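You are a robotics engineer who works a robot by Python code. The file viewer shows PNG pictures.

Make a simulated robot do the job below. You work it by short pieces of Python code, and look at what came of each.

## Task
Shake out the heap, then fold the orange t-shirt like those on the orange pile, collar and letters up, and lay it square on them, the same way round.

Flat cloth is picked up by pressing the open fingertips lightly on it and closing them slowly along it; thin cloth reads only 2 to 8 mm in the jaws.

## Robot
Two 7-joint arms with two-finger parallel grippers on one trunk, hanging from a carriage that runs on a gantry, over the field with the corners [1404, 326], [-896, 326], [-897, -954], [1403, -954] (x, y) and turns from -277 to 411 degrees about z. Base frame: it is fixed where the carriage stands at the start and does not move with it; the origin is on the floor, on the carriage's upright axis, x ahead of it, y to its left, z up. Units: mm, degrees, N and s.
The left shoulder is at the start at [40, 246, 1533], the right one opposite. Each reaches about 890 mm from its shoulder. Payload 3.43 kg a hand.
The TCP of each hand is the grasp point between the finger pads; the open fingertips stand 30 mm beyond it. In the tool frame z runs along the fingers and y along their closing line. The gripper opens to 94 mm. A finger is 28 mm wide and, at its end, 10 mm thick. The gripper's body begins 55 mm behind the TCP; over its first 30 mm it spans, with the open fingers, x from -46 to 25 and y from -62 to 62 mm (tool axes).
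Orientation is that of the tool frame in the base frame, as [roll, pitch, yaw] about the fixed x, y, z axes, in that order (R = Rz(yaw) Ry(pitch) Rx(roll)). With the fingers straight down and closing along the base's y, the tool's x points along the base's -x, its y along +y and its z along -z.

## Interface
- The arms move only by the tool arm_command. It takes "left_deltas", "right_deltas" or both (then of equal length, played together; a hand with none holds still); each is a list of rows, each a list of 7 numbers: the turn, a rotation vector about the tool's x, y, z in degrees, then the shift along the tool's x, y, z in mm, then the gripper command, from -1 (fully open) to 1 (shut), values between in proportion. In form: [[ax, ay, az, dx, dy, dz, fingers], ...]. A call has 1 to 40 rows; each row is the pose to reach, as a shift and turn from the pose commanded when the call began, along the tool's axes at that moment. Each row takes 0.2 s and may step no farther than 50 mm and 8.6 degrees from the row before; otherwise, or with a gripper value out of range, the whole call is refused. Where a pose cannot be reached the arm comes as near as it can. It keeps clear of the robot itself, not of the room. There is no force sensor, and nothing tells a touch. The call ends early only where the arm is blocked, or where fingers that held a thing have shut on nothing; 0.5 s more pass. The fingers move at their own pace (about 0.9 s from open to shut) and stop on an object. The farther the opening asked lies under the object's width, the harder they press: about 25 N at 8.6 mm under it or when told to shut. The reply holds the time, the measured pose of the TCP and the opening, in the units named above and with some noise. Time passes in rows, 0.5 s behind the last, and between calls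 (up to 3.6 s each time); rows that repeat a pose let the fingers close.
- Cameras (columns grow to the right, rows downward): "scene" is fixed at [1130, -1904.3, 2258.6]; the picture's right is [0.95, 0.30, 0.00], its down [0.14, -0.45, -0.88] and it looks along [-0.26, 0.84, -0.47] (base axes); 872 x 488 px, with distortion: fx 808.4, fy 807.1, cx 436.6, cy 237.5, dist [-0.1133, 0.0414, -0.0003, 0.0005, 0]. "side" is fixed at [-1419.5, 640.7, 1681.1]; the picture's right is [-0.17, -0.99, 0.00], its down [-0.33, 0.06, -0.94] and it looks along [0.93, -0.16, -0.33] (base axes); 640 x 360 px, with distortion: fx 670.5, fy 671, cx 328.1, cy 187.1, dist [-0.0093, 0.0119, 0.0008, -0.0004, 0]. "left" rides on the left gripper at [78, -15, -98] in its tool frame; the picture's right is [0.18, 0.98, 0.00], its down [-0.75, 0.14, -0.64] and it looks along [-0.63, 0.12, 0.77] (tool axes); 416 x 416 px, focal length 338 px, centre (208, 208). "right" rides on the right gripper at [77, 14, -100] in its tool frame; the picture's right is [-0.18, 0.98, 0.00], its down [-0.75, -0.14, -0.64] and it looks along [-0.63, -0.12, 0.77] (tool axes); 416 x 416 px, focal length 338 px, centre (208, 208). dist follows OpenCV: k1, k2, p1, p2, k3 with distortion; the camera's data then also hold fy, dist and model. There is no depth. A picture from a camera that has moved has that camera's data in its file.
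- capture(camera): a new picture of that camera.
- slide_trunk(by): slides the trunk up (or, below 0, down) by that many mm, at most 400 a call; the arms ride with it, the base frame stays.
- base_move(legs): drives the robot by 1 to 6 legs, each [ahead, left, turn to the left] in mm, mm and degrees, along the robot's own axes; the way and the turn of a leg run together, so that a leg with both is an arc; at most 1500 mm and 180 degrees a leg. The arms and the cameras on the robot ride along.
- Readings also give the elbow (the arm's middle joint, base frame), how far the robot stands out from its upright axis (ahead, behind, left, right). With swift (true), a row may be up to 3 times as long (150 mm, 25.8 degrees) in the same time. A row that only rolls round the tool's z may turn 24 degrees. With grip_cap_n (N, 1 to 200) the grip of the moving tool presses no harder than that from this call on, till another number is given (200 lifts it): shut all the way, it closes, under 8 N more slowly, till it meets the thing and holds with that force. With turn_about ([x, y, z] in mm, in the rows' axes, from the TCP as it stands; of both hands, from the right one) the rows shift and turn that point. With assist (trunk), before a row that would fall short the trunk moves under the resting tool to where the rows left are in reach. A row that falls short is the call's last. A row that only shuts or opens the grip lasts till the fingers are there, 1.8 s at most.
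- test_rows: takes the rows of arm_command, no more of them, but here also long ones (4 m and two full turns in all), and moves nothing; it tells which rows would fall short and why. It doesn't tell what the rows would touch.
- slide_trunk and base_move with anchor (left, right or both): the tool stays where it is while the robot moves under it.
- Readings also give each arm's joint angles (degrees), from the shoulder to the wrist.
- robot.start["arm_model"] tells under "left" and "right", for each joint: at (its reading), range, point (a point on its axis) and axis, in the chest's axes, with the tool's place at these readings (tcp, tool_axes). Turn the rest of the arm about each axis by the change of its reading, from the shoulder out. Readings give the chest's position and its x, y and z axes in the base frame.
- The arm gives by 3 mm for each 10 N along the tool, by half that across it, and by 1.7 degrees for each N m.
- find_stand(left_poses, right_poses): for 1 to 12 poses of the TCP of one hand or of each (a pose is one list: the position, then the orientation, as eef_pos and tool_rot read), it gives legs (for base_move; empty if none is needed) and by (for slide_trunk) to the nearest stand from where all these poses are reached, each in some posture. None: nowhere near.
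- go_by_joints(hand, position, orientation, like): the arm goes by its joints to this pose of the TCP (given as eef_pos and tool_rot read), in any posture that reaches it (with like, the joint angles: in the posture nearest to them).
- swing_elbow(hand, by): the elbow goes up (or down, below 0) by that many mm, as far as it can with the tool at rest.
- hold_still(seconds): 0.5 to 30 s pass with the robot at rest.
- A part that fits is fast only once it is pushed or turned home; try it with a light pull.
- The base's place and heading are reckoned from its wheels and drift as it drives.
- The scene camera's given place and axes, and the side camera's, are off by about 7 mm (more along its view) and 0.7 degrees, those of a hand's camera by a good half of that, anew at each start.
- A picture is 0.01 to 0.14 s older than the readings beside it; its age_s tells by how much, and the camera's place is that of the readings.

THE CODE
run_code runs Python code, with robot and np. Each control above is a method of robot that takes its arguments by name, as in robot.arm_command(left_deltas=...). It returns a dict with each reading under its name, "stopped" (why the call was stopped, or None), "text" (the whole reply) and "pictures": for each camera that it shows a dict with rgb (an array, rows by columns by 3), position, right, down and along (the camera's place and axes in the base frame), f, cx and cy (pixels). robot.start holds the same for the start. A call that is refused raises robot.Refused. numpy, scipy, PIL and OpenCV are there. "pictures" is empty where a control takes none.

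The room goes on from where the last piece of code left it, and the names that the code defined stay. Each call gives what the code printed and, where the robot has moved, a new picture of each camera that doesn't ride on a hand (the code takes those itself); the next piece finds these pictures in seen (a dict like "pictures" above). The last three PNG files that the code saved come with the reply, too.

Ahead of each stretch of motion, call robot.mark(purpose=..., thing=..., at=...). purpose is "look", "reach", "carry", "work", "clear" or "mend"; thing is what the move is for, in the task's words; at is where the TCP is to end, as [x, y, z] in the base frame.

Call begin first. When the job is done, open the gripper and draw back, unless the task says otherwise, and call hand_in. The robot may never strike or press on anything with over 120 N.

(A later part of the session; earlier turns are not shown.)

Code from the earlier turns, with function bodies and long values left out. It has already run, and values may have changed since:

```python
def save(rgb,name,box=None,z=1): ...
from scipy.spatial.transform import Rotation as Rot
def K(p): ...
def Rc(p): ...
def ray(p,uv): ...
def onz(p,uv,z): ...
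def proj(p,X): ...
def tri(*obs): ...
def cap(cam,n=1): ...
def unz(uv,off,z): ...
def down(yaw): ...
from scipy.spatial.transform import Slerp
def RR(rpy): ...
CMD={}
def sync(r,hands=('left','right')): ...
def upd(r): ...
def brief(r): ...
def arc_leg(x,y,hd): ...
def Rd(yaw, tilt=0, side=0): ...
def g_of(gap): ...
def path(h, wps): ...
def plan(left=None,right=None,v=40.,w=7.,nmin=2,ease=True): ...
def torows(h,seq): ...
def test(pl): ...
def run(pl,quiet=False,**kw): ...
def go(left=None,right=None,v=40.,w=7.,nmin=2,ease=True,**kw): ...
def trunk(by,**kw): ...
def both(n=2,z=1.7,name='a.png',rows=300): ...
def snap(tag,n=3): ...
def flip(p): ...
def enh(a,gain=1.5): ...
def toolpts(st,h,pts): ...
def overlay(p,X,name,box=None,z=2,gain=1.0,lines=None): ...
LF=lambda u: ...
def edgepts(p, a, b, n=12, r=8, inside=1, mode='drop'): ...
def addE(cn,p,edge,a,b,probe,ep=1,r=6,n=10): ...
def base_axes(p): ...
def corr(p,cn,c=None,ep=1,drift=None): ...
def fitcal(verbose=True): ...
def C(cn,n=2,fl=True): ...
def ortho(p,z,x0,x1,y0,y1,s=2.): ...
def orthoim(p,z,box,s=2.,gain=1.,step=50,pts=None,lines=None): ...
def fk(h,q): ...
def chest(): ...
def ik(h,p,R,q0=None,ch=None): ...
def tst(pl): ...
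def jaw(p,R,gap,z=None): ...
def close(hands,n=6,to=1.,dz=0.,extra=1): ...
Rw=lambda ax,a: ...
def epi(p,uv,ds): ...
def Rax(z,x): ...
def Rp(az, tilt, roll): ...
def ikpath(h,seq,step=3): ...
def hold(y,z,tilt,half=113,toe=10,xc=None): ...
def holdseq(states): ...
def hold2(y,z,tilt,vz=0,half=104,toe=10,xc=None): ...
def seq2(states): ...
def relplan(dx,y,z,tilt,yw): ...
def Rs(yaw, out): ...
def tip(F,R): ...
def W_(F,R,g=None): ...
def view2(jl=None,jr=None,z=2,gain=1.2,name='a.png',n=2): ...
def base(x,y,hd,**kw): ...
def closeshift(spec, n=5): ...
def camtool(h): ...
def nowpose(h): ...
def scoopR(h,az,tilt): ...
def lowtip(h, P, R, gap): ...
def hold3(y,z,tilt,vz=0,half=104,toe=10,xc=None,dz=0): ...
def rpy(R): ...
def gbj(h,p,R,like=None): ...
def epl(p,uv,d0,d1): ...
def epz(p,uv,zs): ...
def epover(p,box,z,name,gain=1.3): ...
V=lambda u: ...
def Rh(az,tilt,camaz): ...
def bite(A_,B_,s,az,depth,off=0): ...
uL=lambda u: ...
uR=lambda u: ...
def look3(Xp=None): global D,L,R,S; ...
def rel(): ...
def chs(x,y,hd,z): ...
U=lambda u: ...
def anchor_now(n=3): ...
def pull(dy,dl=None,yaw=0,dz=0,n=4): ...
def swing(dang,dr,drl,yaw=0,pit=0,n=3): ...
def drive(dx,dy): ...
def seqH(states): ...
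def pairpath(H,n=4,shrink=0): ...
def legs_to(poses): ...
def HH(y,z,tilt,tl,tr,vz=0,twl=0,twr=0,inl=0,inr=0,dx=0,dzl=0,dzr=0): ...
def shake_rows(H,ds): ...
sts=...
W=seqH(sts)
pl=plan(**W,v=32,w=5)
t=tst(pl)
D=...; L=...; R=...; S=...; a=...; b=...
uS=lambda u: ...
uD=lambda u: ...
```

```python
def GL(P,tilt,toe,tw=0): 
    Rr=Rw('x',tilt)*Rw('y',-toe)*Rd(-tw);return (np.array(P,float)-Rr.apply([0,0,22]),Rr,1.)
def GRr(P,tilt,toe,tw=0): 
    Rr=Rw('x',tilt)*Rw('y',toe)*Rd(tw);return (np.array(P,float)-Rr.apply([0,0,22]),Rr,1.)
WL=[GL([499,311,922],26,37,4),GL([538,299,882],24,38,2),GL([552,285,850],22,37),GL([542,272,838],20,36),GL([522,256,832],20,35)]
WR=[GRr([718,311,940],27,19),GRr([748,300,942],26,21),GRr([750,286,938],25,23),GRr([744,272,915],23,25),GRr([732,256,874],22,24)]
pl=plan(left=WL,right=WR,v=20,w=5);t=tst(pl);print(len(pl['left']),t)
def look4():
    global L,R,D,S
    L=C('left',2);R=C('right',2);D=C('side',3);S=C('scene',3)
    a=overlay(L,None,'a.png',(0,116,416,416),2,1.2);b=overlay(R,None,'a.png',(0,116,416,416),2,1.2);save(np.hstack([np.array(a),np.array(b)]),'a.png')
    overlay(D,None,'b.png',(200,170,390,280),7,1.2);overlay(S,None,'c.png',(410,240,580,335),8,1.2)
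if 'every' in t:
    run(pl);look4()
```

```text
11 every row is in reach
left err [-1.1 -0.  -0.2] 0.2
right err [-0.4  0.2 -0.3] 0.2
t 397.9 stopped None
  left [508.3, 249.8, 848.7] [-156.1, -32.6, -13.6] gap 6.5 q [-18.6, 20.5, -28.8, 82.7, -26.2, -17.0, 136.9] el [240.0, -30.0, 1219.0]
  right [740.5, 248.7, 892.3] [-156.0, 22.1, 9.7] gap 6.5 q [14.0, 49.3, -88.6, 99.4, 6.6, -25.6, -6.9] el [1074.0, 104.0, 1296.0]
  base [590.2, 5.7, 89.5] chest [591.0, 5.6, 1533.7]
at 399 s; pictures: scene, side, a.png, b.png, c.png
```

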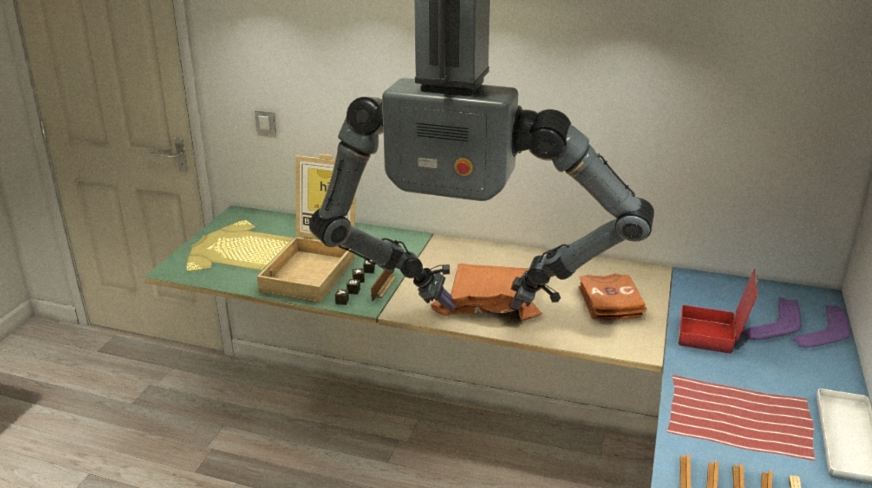

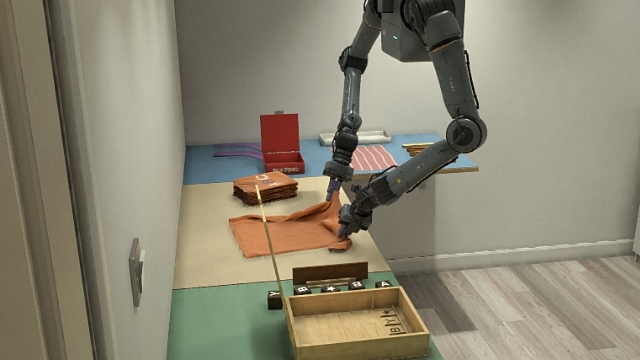

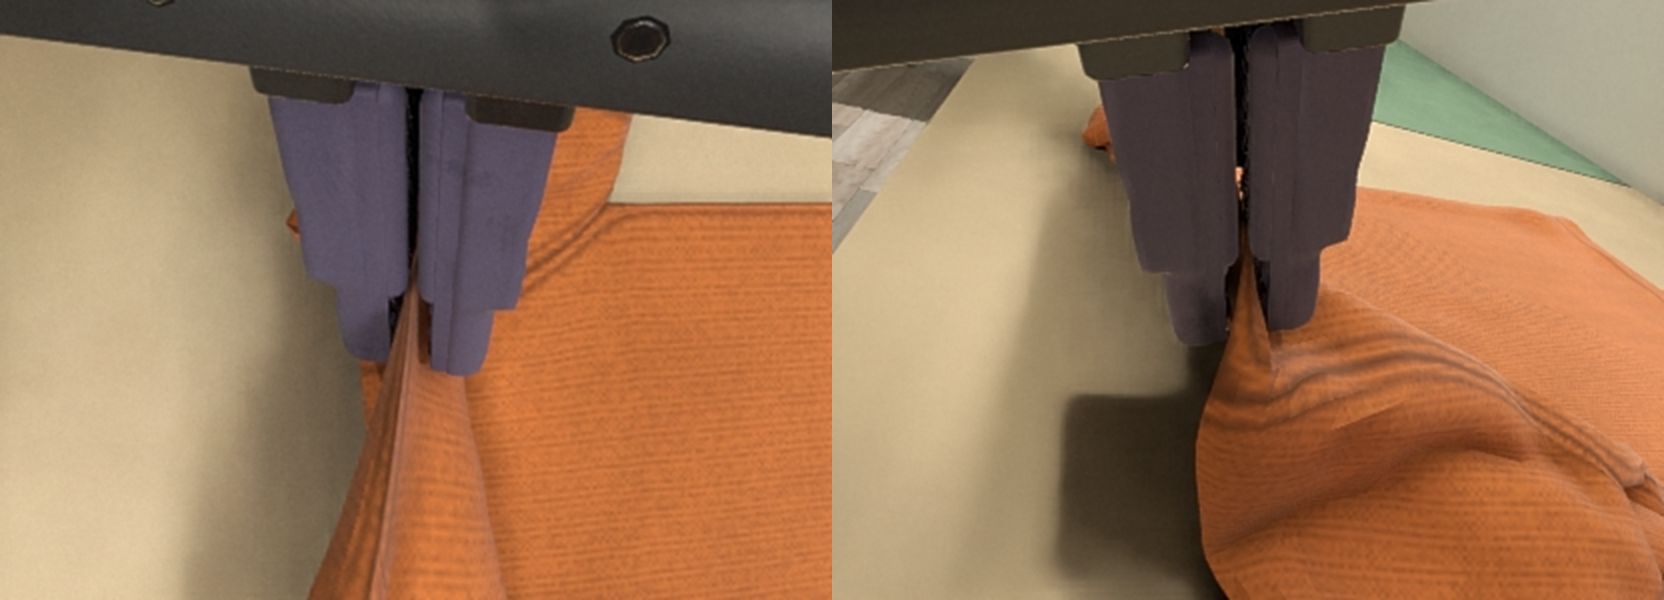

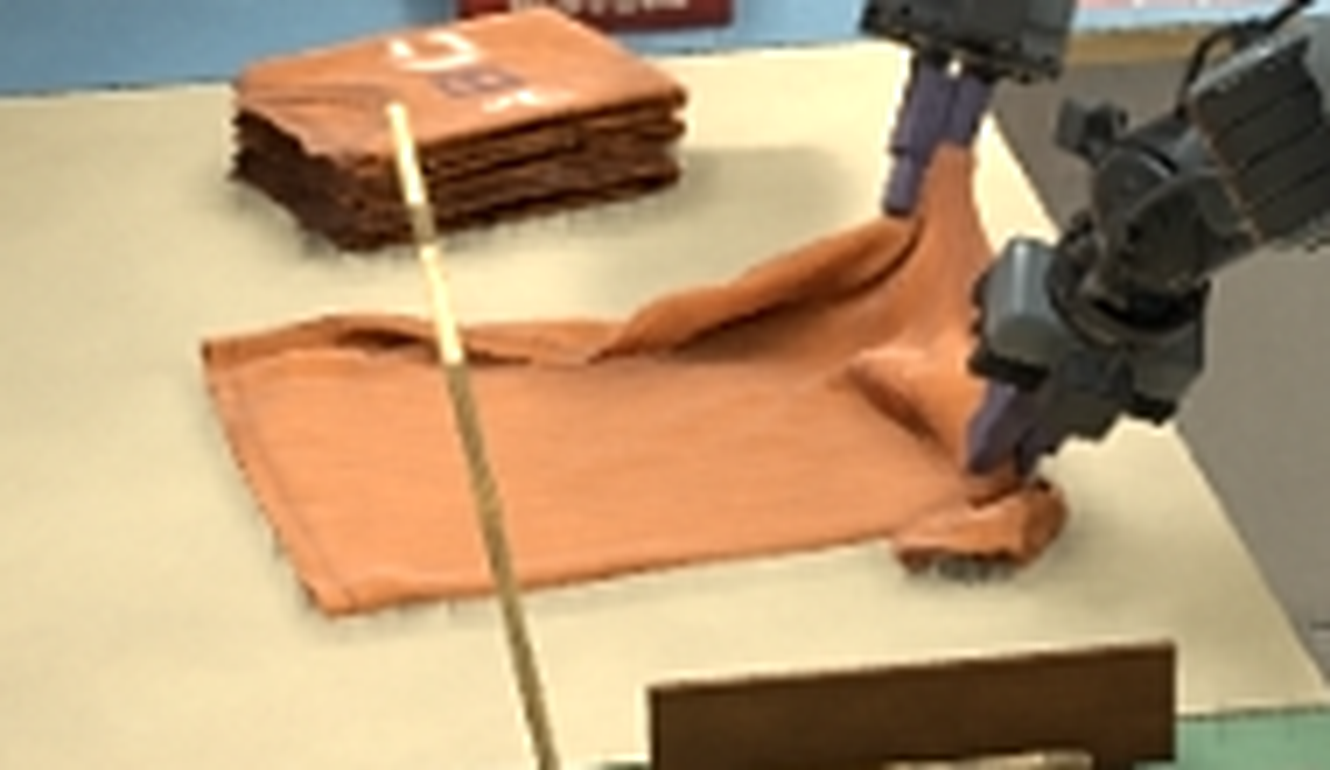

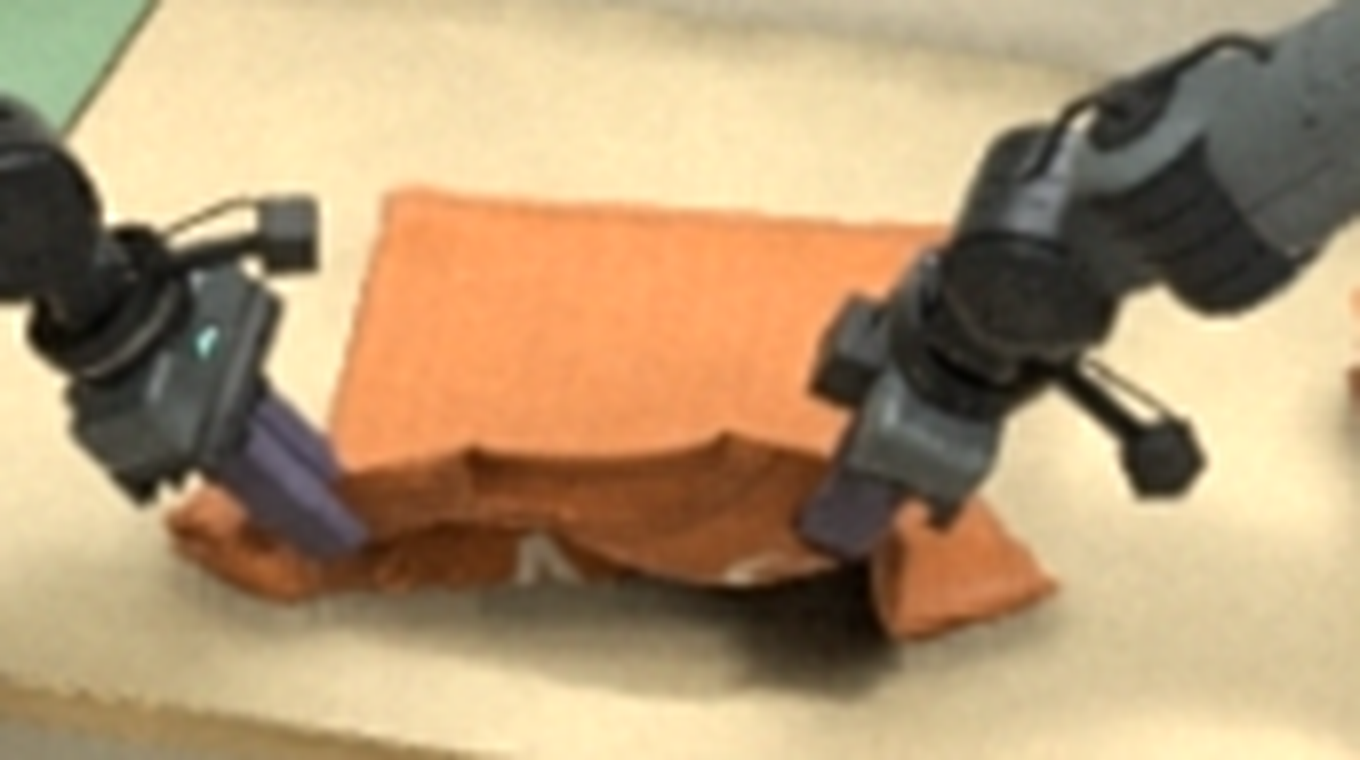

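```python
uS=lambda u:unz(u,(410,240),8);uD=lambda u:unz(u,(200,170),7)
print('hem',onz(D,uD((330,612)),803).round(),onz(D,uD((205,345)),803).round(),onz(S,uS((400,190)),803).round(),onz(S,uS((940,228)),803).round())
WL=[GL([521,234,832],22,33),GL([515,214,828],28,30)]
WR=[GRr([723,236,848],23,20),GRr([732,214,824],30,4)]
pl=plan(left=WL,right=WR,v=14,w=5);t=tst(pl);print(len(pl['left']),t)
if 'every' in t:
    run(pl);look4()
```

```text
hem [462. 568. 803.] [789. 610. 803.] [461. 577. 803.] [704. 615. 803.]
7 every row is in reach
left err [-1.  -0.1 -0.1] 0.1
right err [-0.1 -0.3  0.1] 0.3
t 402.2 stopped None
  left [503.0, 205.0, 844.7] [-148.4, -26.2, -15.3] gap 6.5 q [-27.8, 20.2, -30.9, 86.2, -10.4, -12.7, 125.2] el [242.0, -81.0, 1235.0]
  right [733.4, 202.7, 843.1] [-150.1, 3.5, 2.2] gap 6.5 q [6.4, 34.7, -97.0, 87.7, 39.8, -43.5, -25.9] el [1005.0, 73.0, 1239.0]
  base [590.2, 5.7, 89.5] chest [591.0, 5.6, 1533.4]
at 403 s; pictures: scene, side, a.png, b.png, c.png
```

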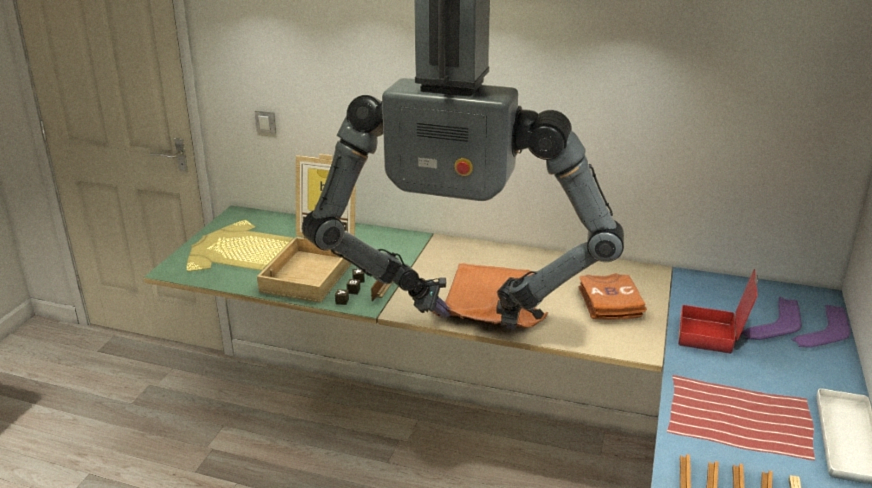

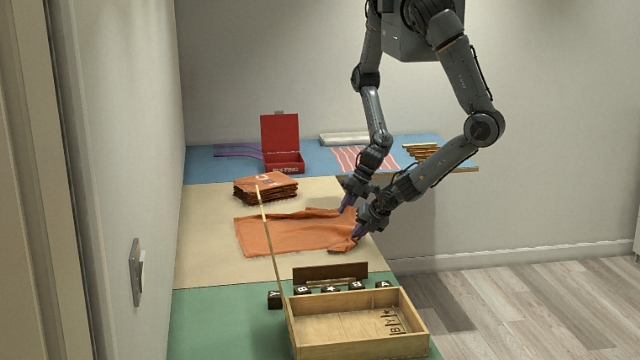

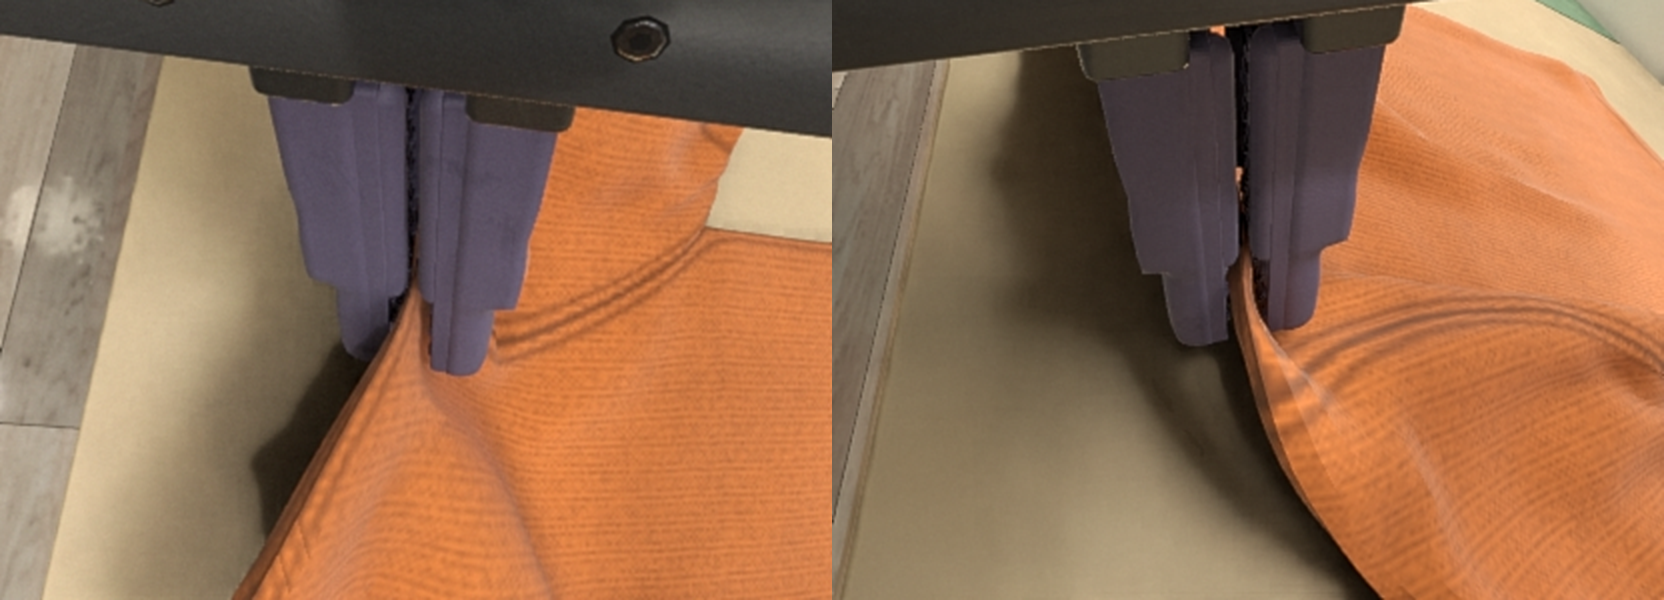

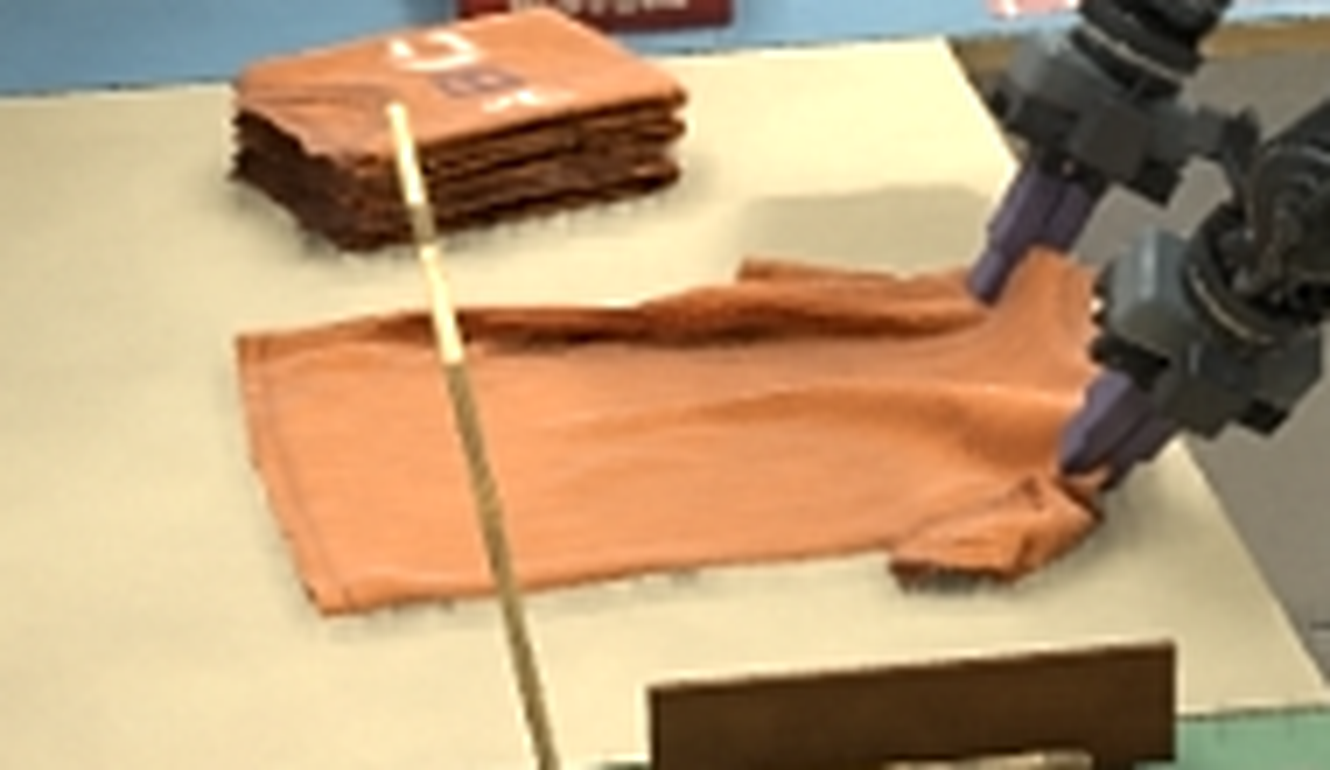

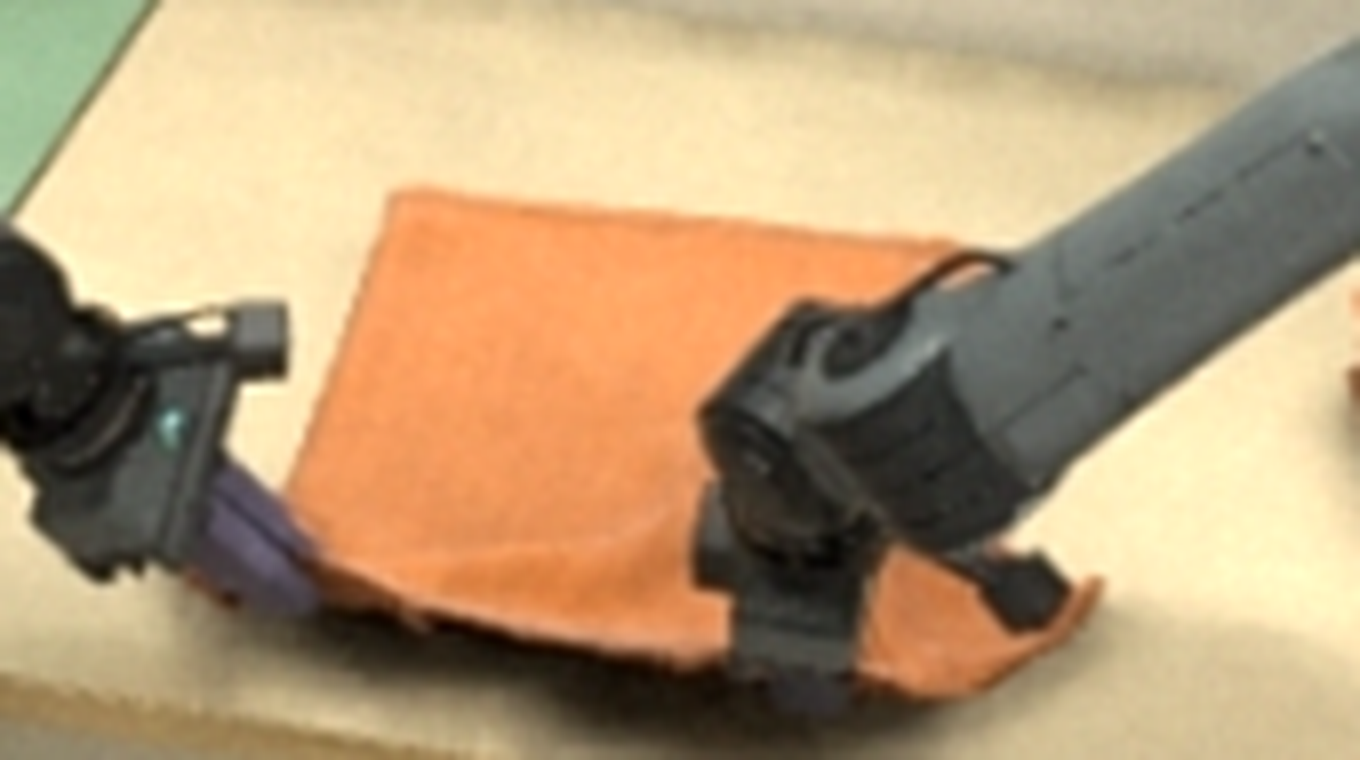

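```python
WL=[GL([511,188,827],34,28),GL([507,160,824],42,24)]
WR=[GRr([732,194,823],36,2),GRr([730,166,821],44,0)]
pl=plan(left=WL,right=WR,v=14,w=5);t=tst(pl);print(len(pl['left']),t[:300])
if 'every' in t:
    run(pl);look4()
```

```text
6 every row is in reach
left err [-0.4  0.3 -0. ] 0.2
right err [0.  0.8 0.2] 0.3
t 405.1 stopped None
  left [497.7, 146.9, 838.9] [-135.4, -17.6, -16.8] gap 6.5 q [-36.2, 17.0, -34.5, 81.5, 8.1, 5.0, 111.5] el [262.0, -127.0, 1253.0]
  right [730.0, 151.5, 837.0] [-135.8, 0.2, 0.0] gap 6.5 q [-1.9, 23.7, -104.4, 70.8, 68.8, -34.6, -35.1] el [946.0, 26.0, 1212.0]
  base [590.2, 5.6, 89.5] chest [590.9, 5.6, 1533.6]
at 406 s; pictures: scene, side, a.png, b.png, c.png
```

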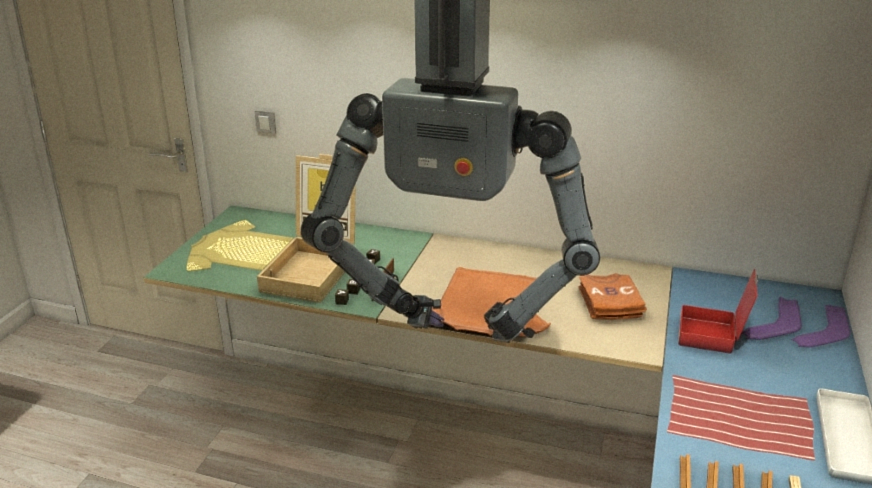

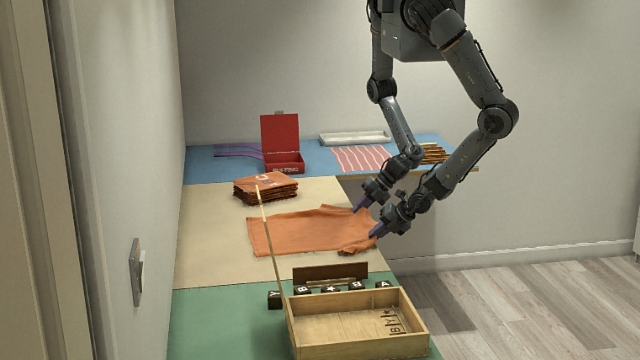

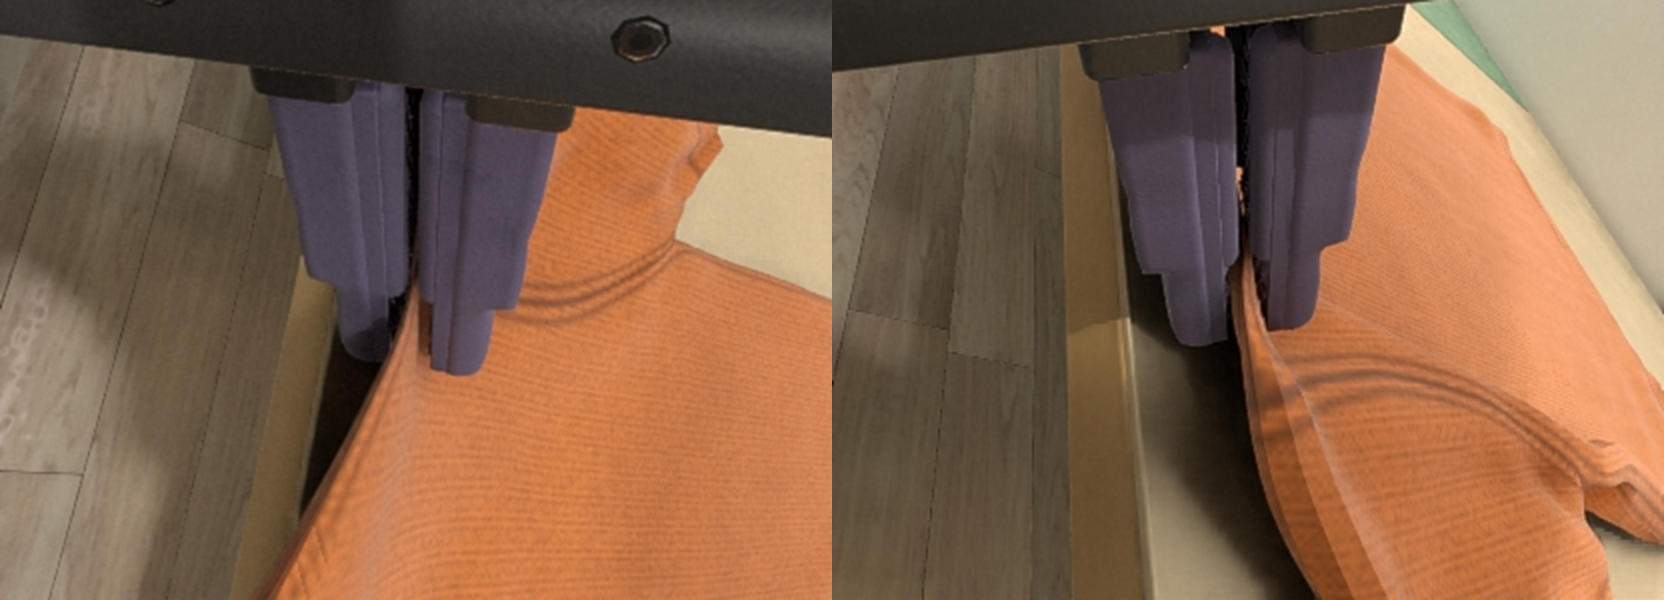

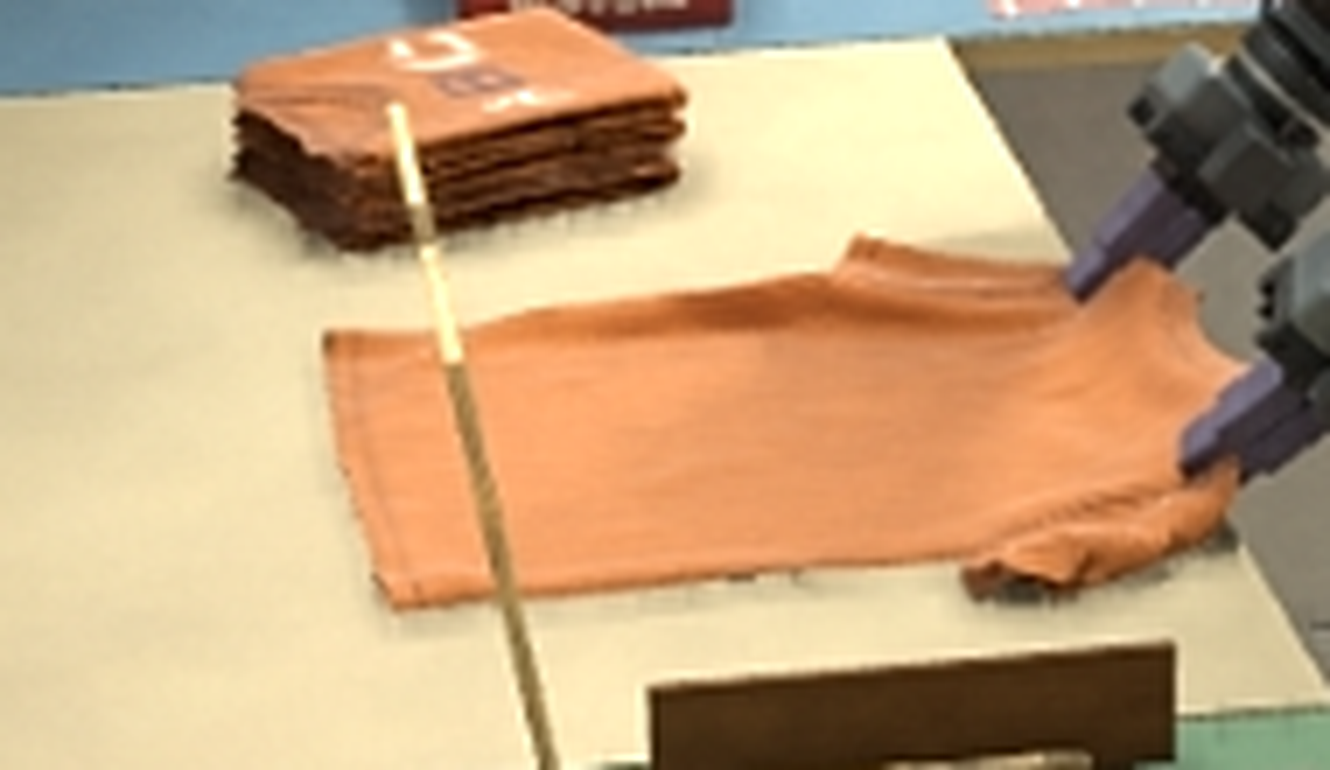

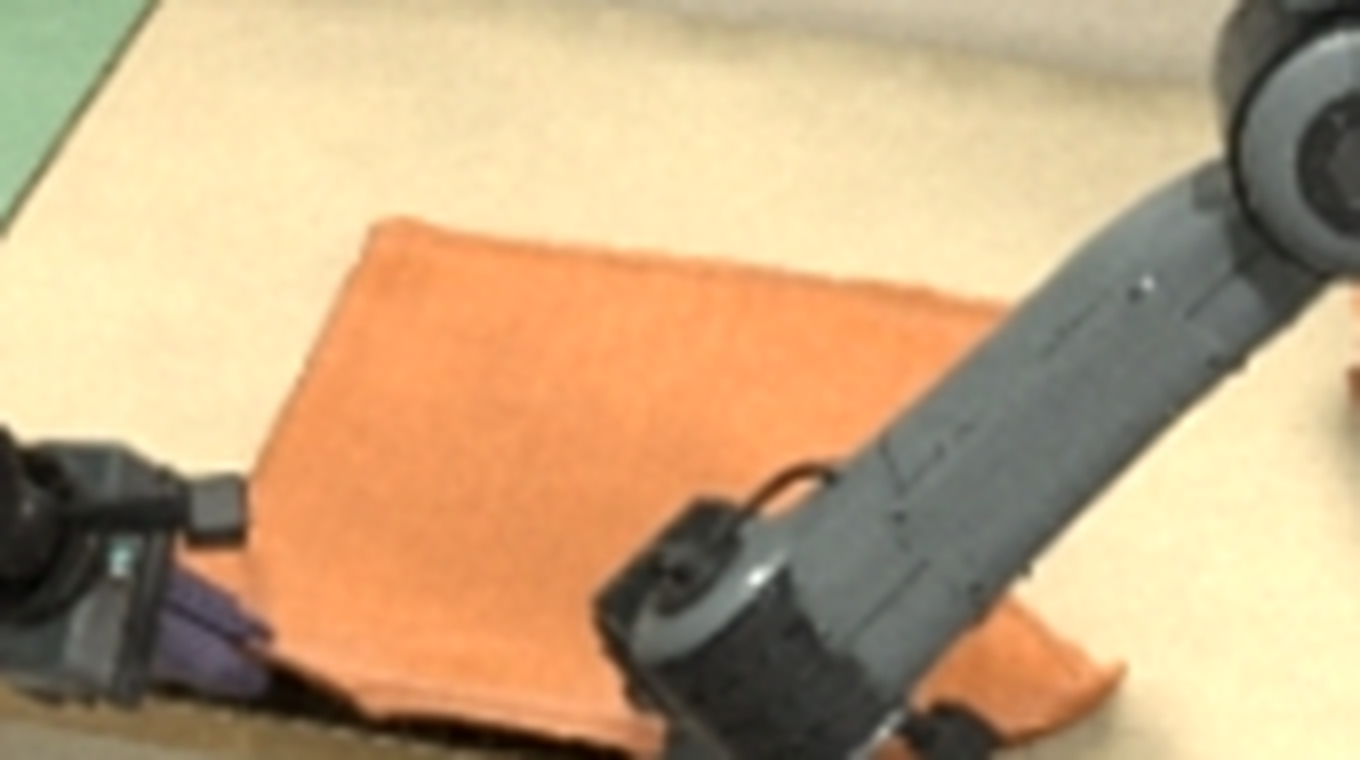

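```python
def up_dir(Rr):
    y=Rr.apply([0,1,0]);return y*np.sign(y[2])
W={}
for h,end,Re in(('left',[470,200,985],Rd(-85,12)),('right',[760,200,985],Rd(-75,12))):
    p,Rr=CMD[h];u=up_dir(Rr);z=Rr.apply([0,0,1])
    p1=p+u*11;p2=p1-z*22+[0,-26,0]
    W[h]=[(p1,Rr,g_of(28)),(p2,Rr,g_of(30)),(p2+[0,10,60],Slerp([0,1],Rot.concatenate([Rr,Re]))(.35),g_of(40)),(np.array(end,float),Re,g_of(60))]
pl=plan(**W,v=[8,22,35,40],w=7.5);t=tst(pl);print(len(pl['left']),t[:300])
if 'every' in t:
    robot.mark(purpose='clear',thing='the orange t-shirt, laid flat',at=[760,200,985])
    run(pl)
    L=C('left',3);R=C('right',3);D=C('side',3);S=C('scene',3)
    box=(350,900,80,600)
    save(np.hstack([np.array(orthoim(L,805,box,1.6,1.1)),np.array(orthoim(R,805,box,1.6,1.1))]),'a.png')
    overlay(D,None,'b.png',(220,170,410,280),7,1.2);orthoim(S,805,box,1.6,1.1).save('c.png')
```

```text
16 every row is in reach
left err [-0.4  0.2 -0.4] 0.1
right err [-0.7  0.4  0. ] 0.3
t 412.2 stopped None
  left [469.6, 200.2, 984.6] [-179.9, 12.0, -85.0] gap 59.5 q [-11.4, 34.8, -66.8, 119.1, 42.8, -76.1, 34.2] el [175.0, 1.0, 1243.0]
  right [759.3, 200.4, 985.0] [-179.8, 11.9, -74.8] gap 58.6 q [-34.1, 30.7, -32.1, 123.3, 6.4, -68.3, 22.0] el [995.0, -102.0, 1271.0]
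  base [590.2, 5.6, 89.5] chest [590.9, 5.6, 1533.9]
at 412 s; pictures: scene, side, a.png, b.png, c.png
```

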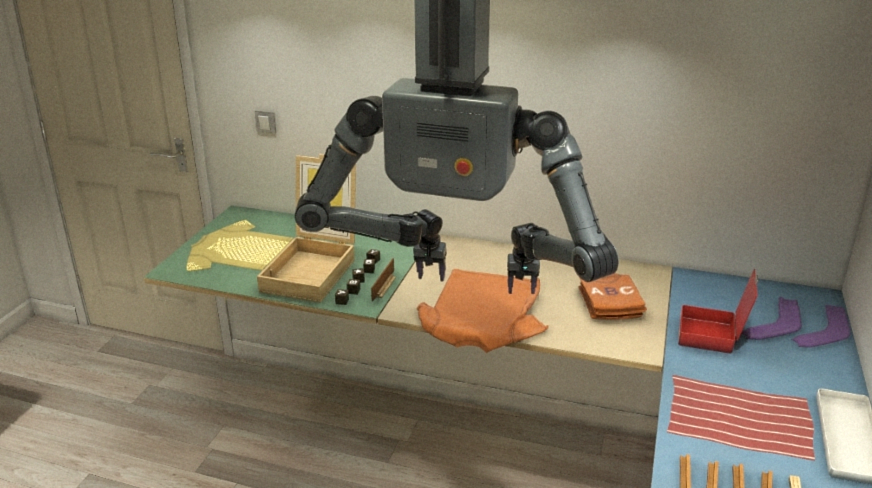

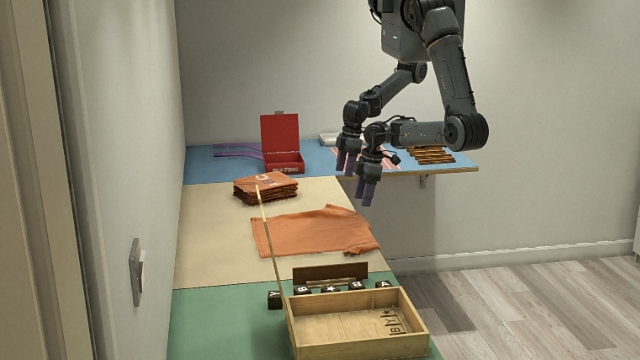

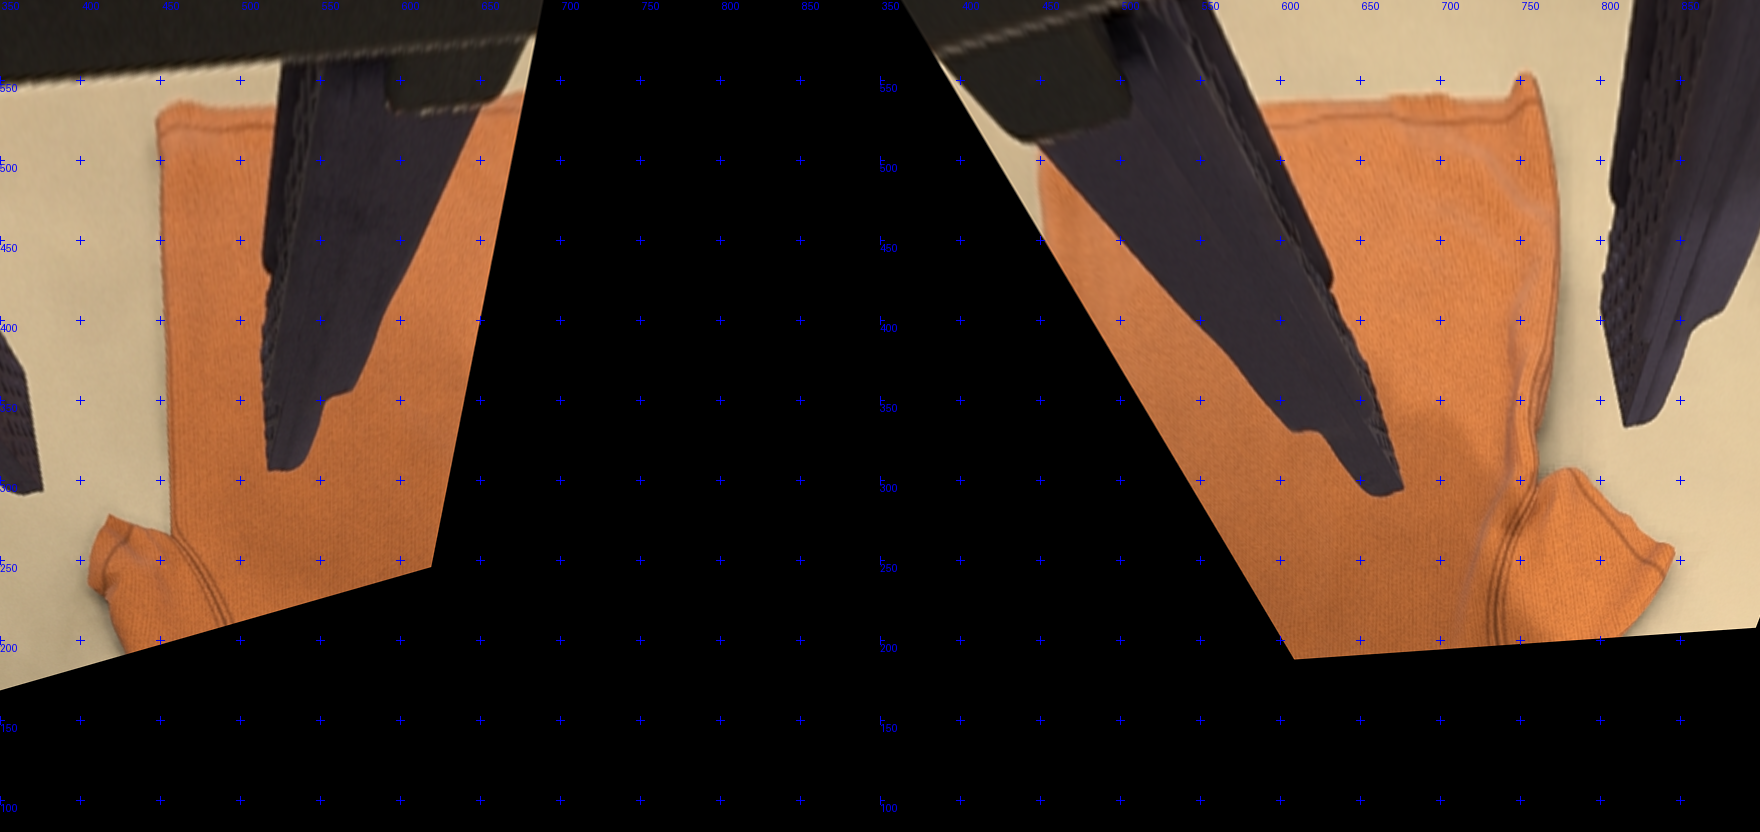

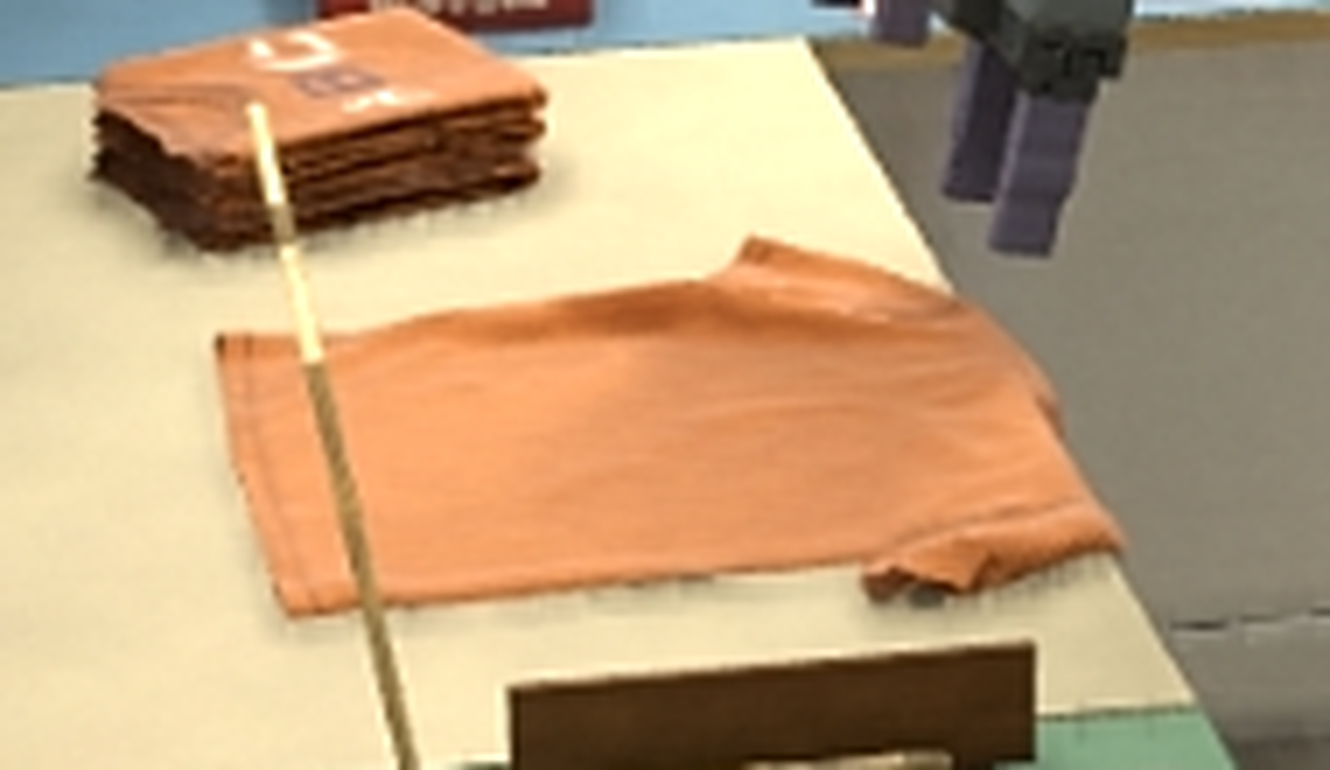

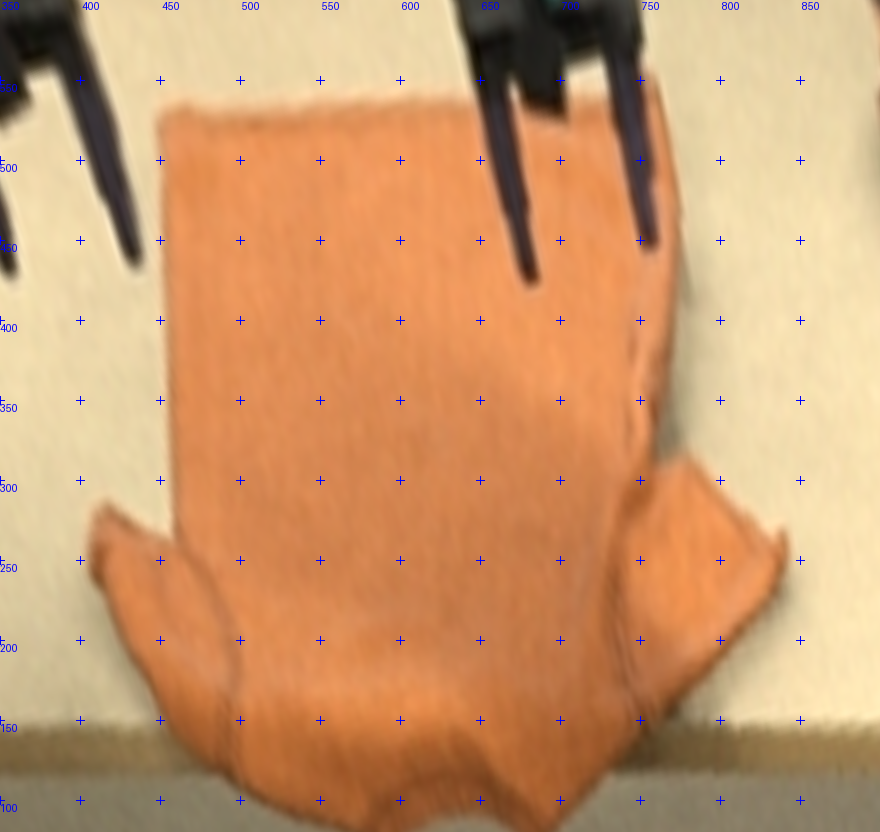

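```python
S=C('scene',3); D=C('side',3); L=C('left',2); U=C('right',2)
from PIL import Image
a=orthoim(S,805,(350,950,80,620),s=1.6,gain=1.2)
Image.fromarray(np.asarray(a)).save('a.png')
Image.fromarray(np.hstack([np.asarray(Image.fromarray(L['rgb'].astype(np.uint8)).resize((832,832))),np.asarray(Image.fromarray(U['rgb'].astype(np.uint8)).resize((832,832)))])).save('b.png')
Image.fromarray(S['rgb'].astype(np.uint8)).resize((1744,976)).save('c.png')
```

```text
at 412 s; pictures: a.png, b.png, c.png
```

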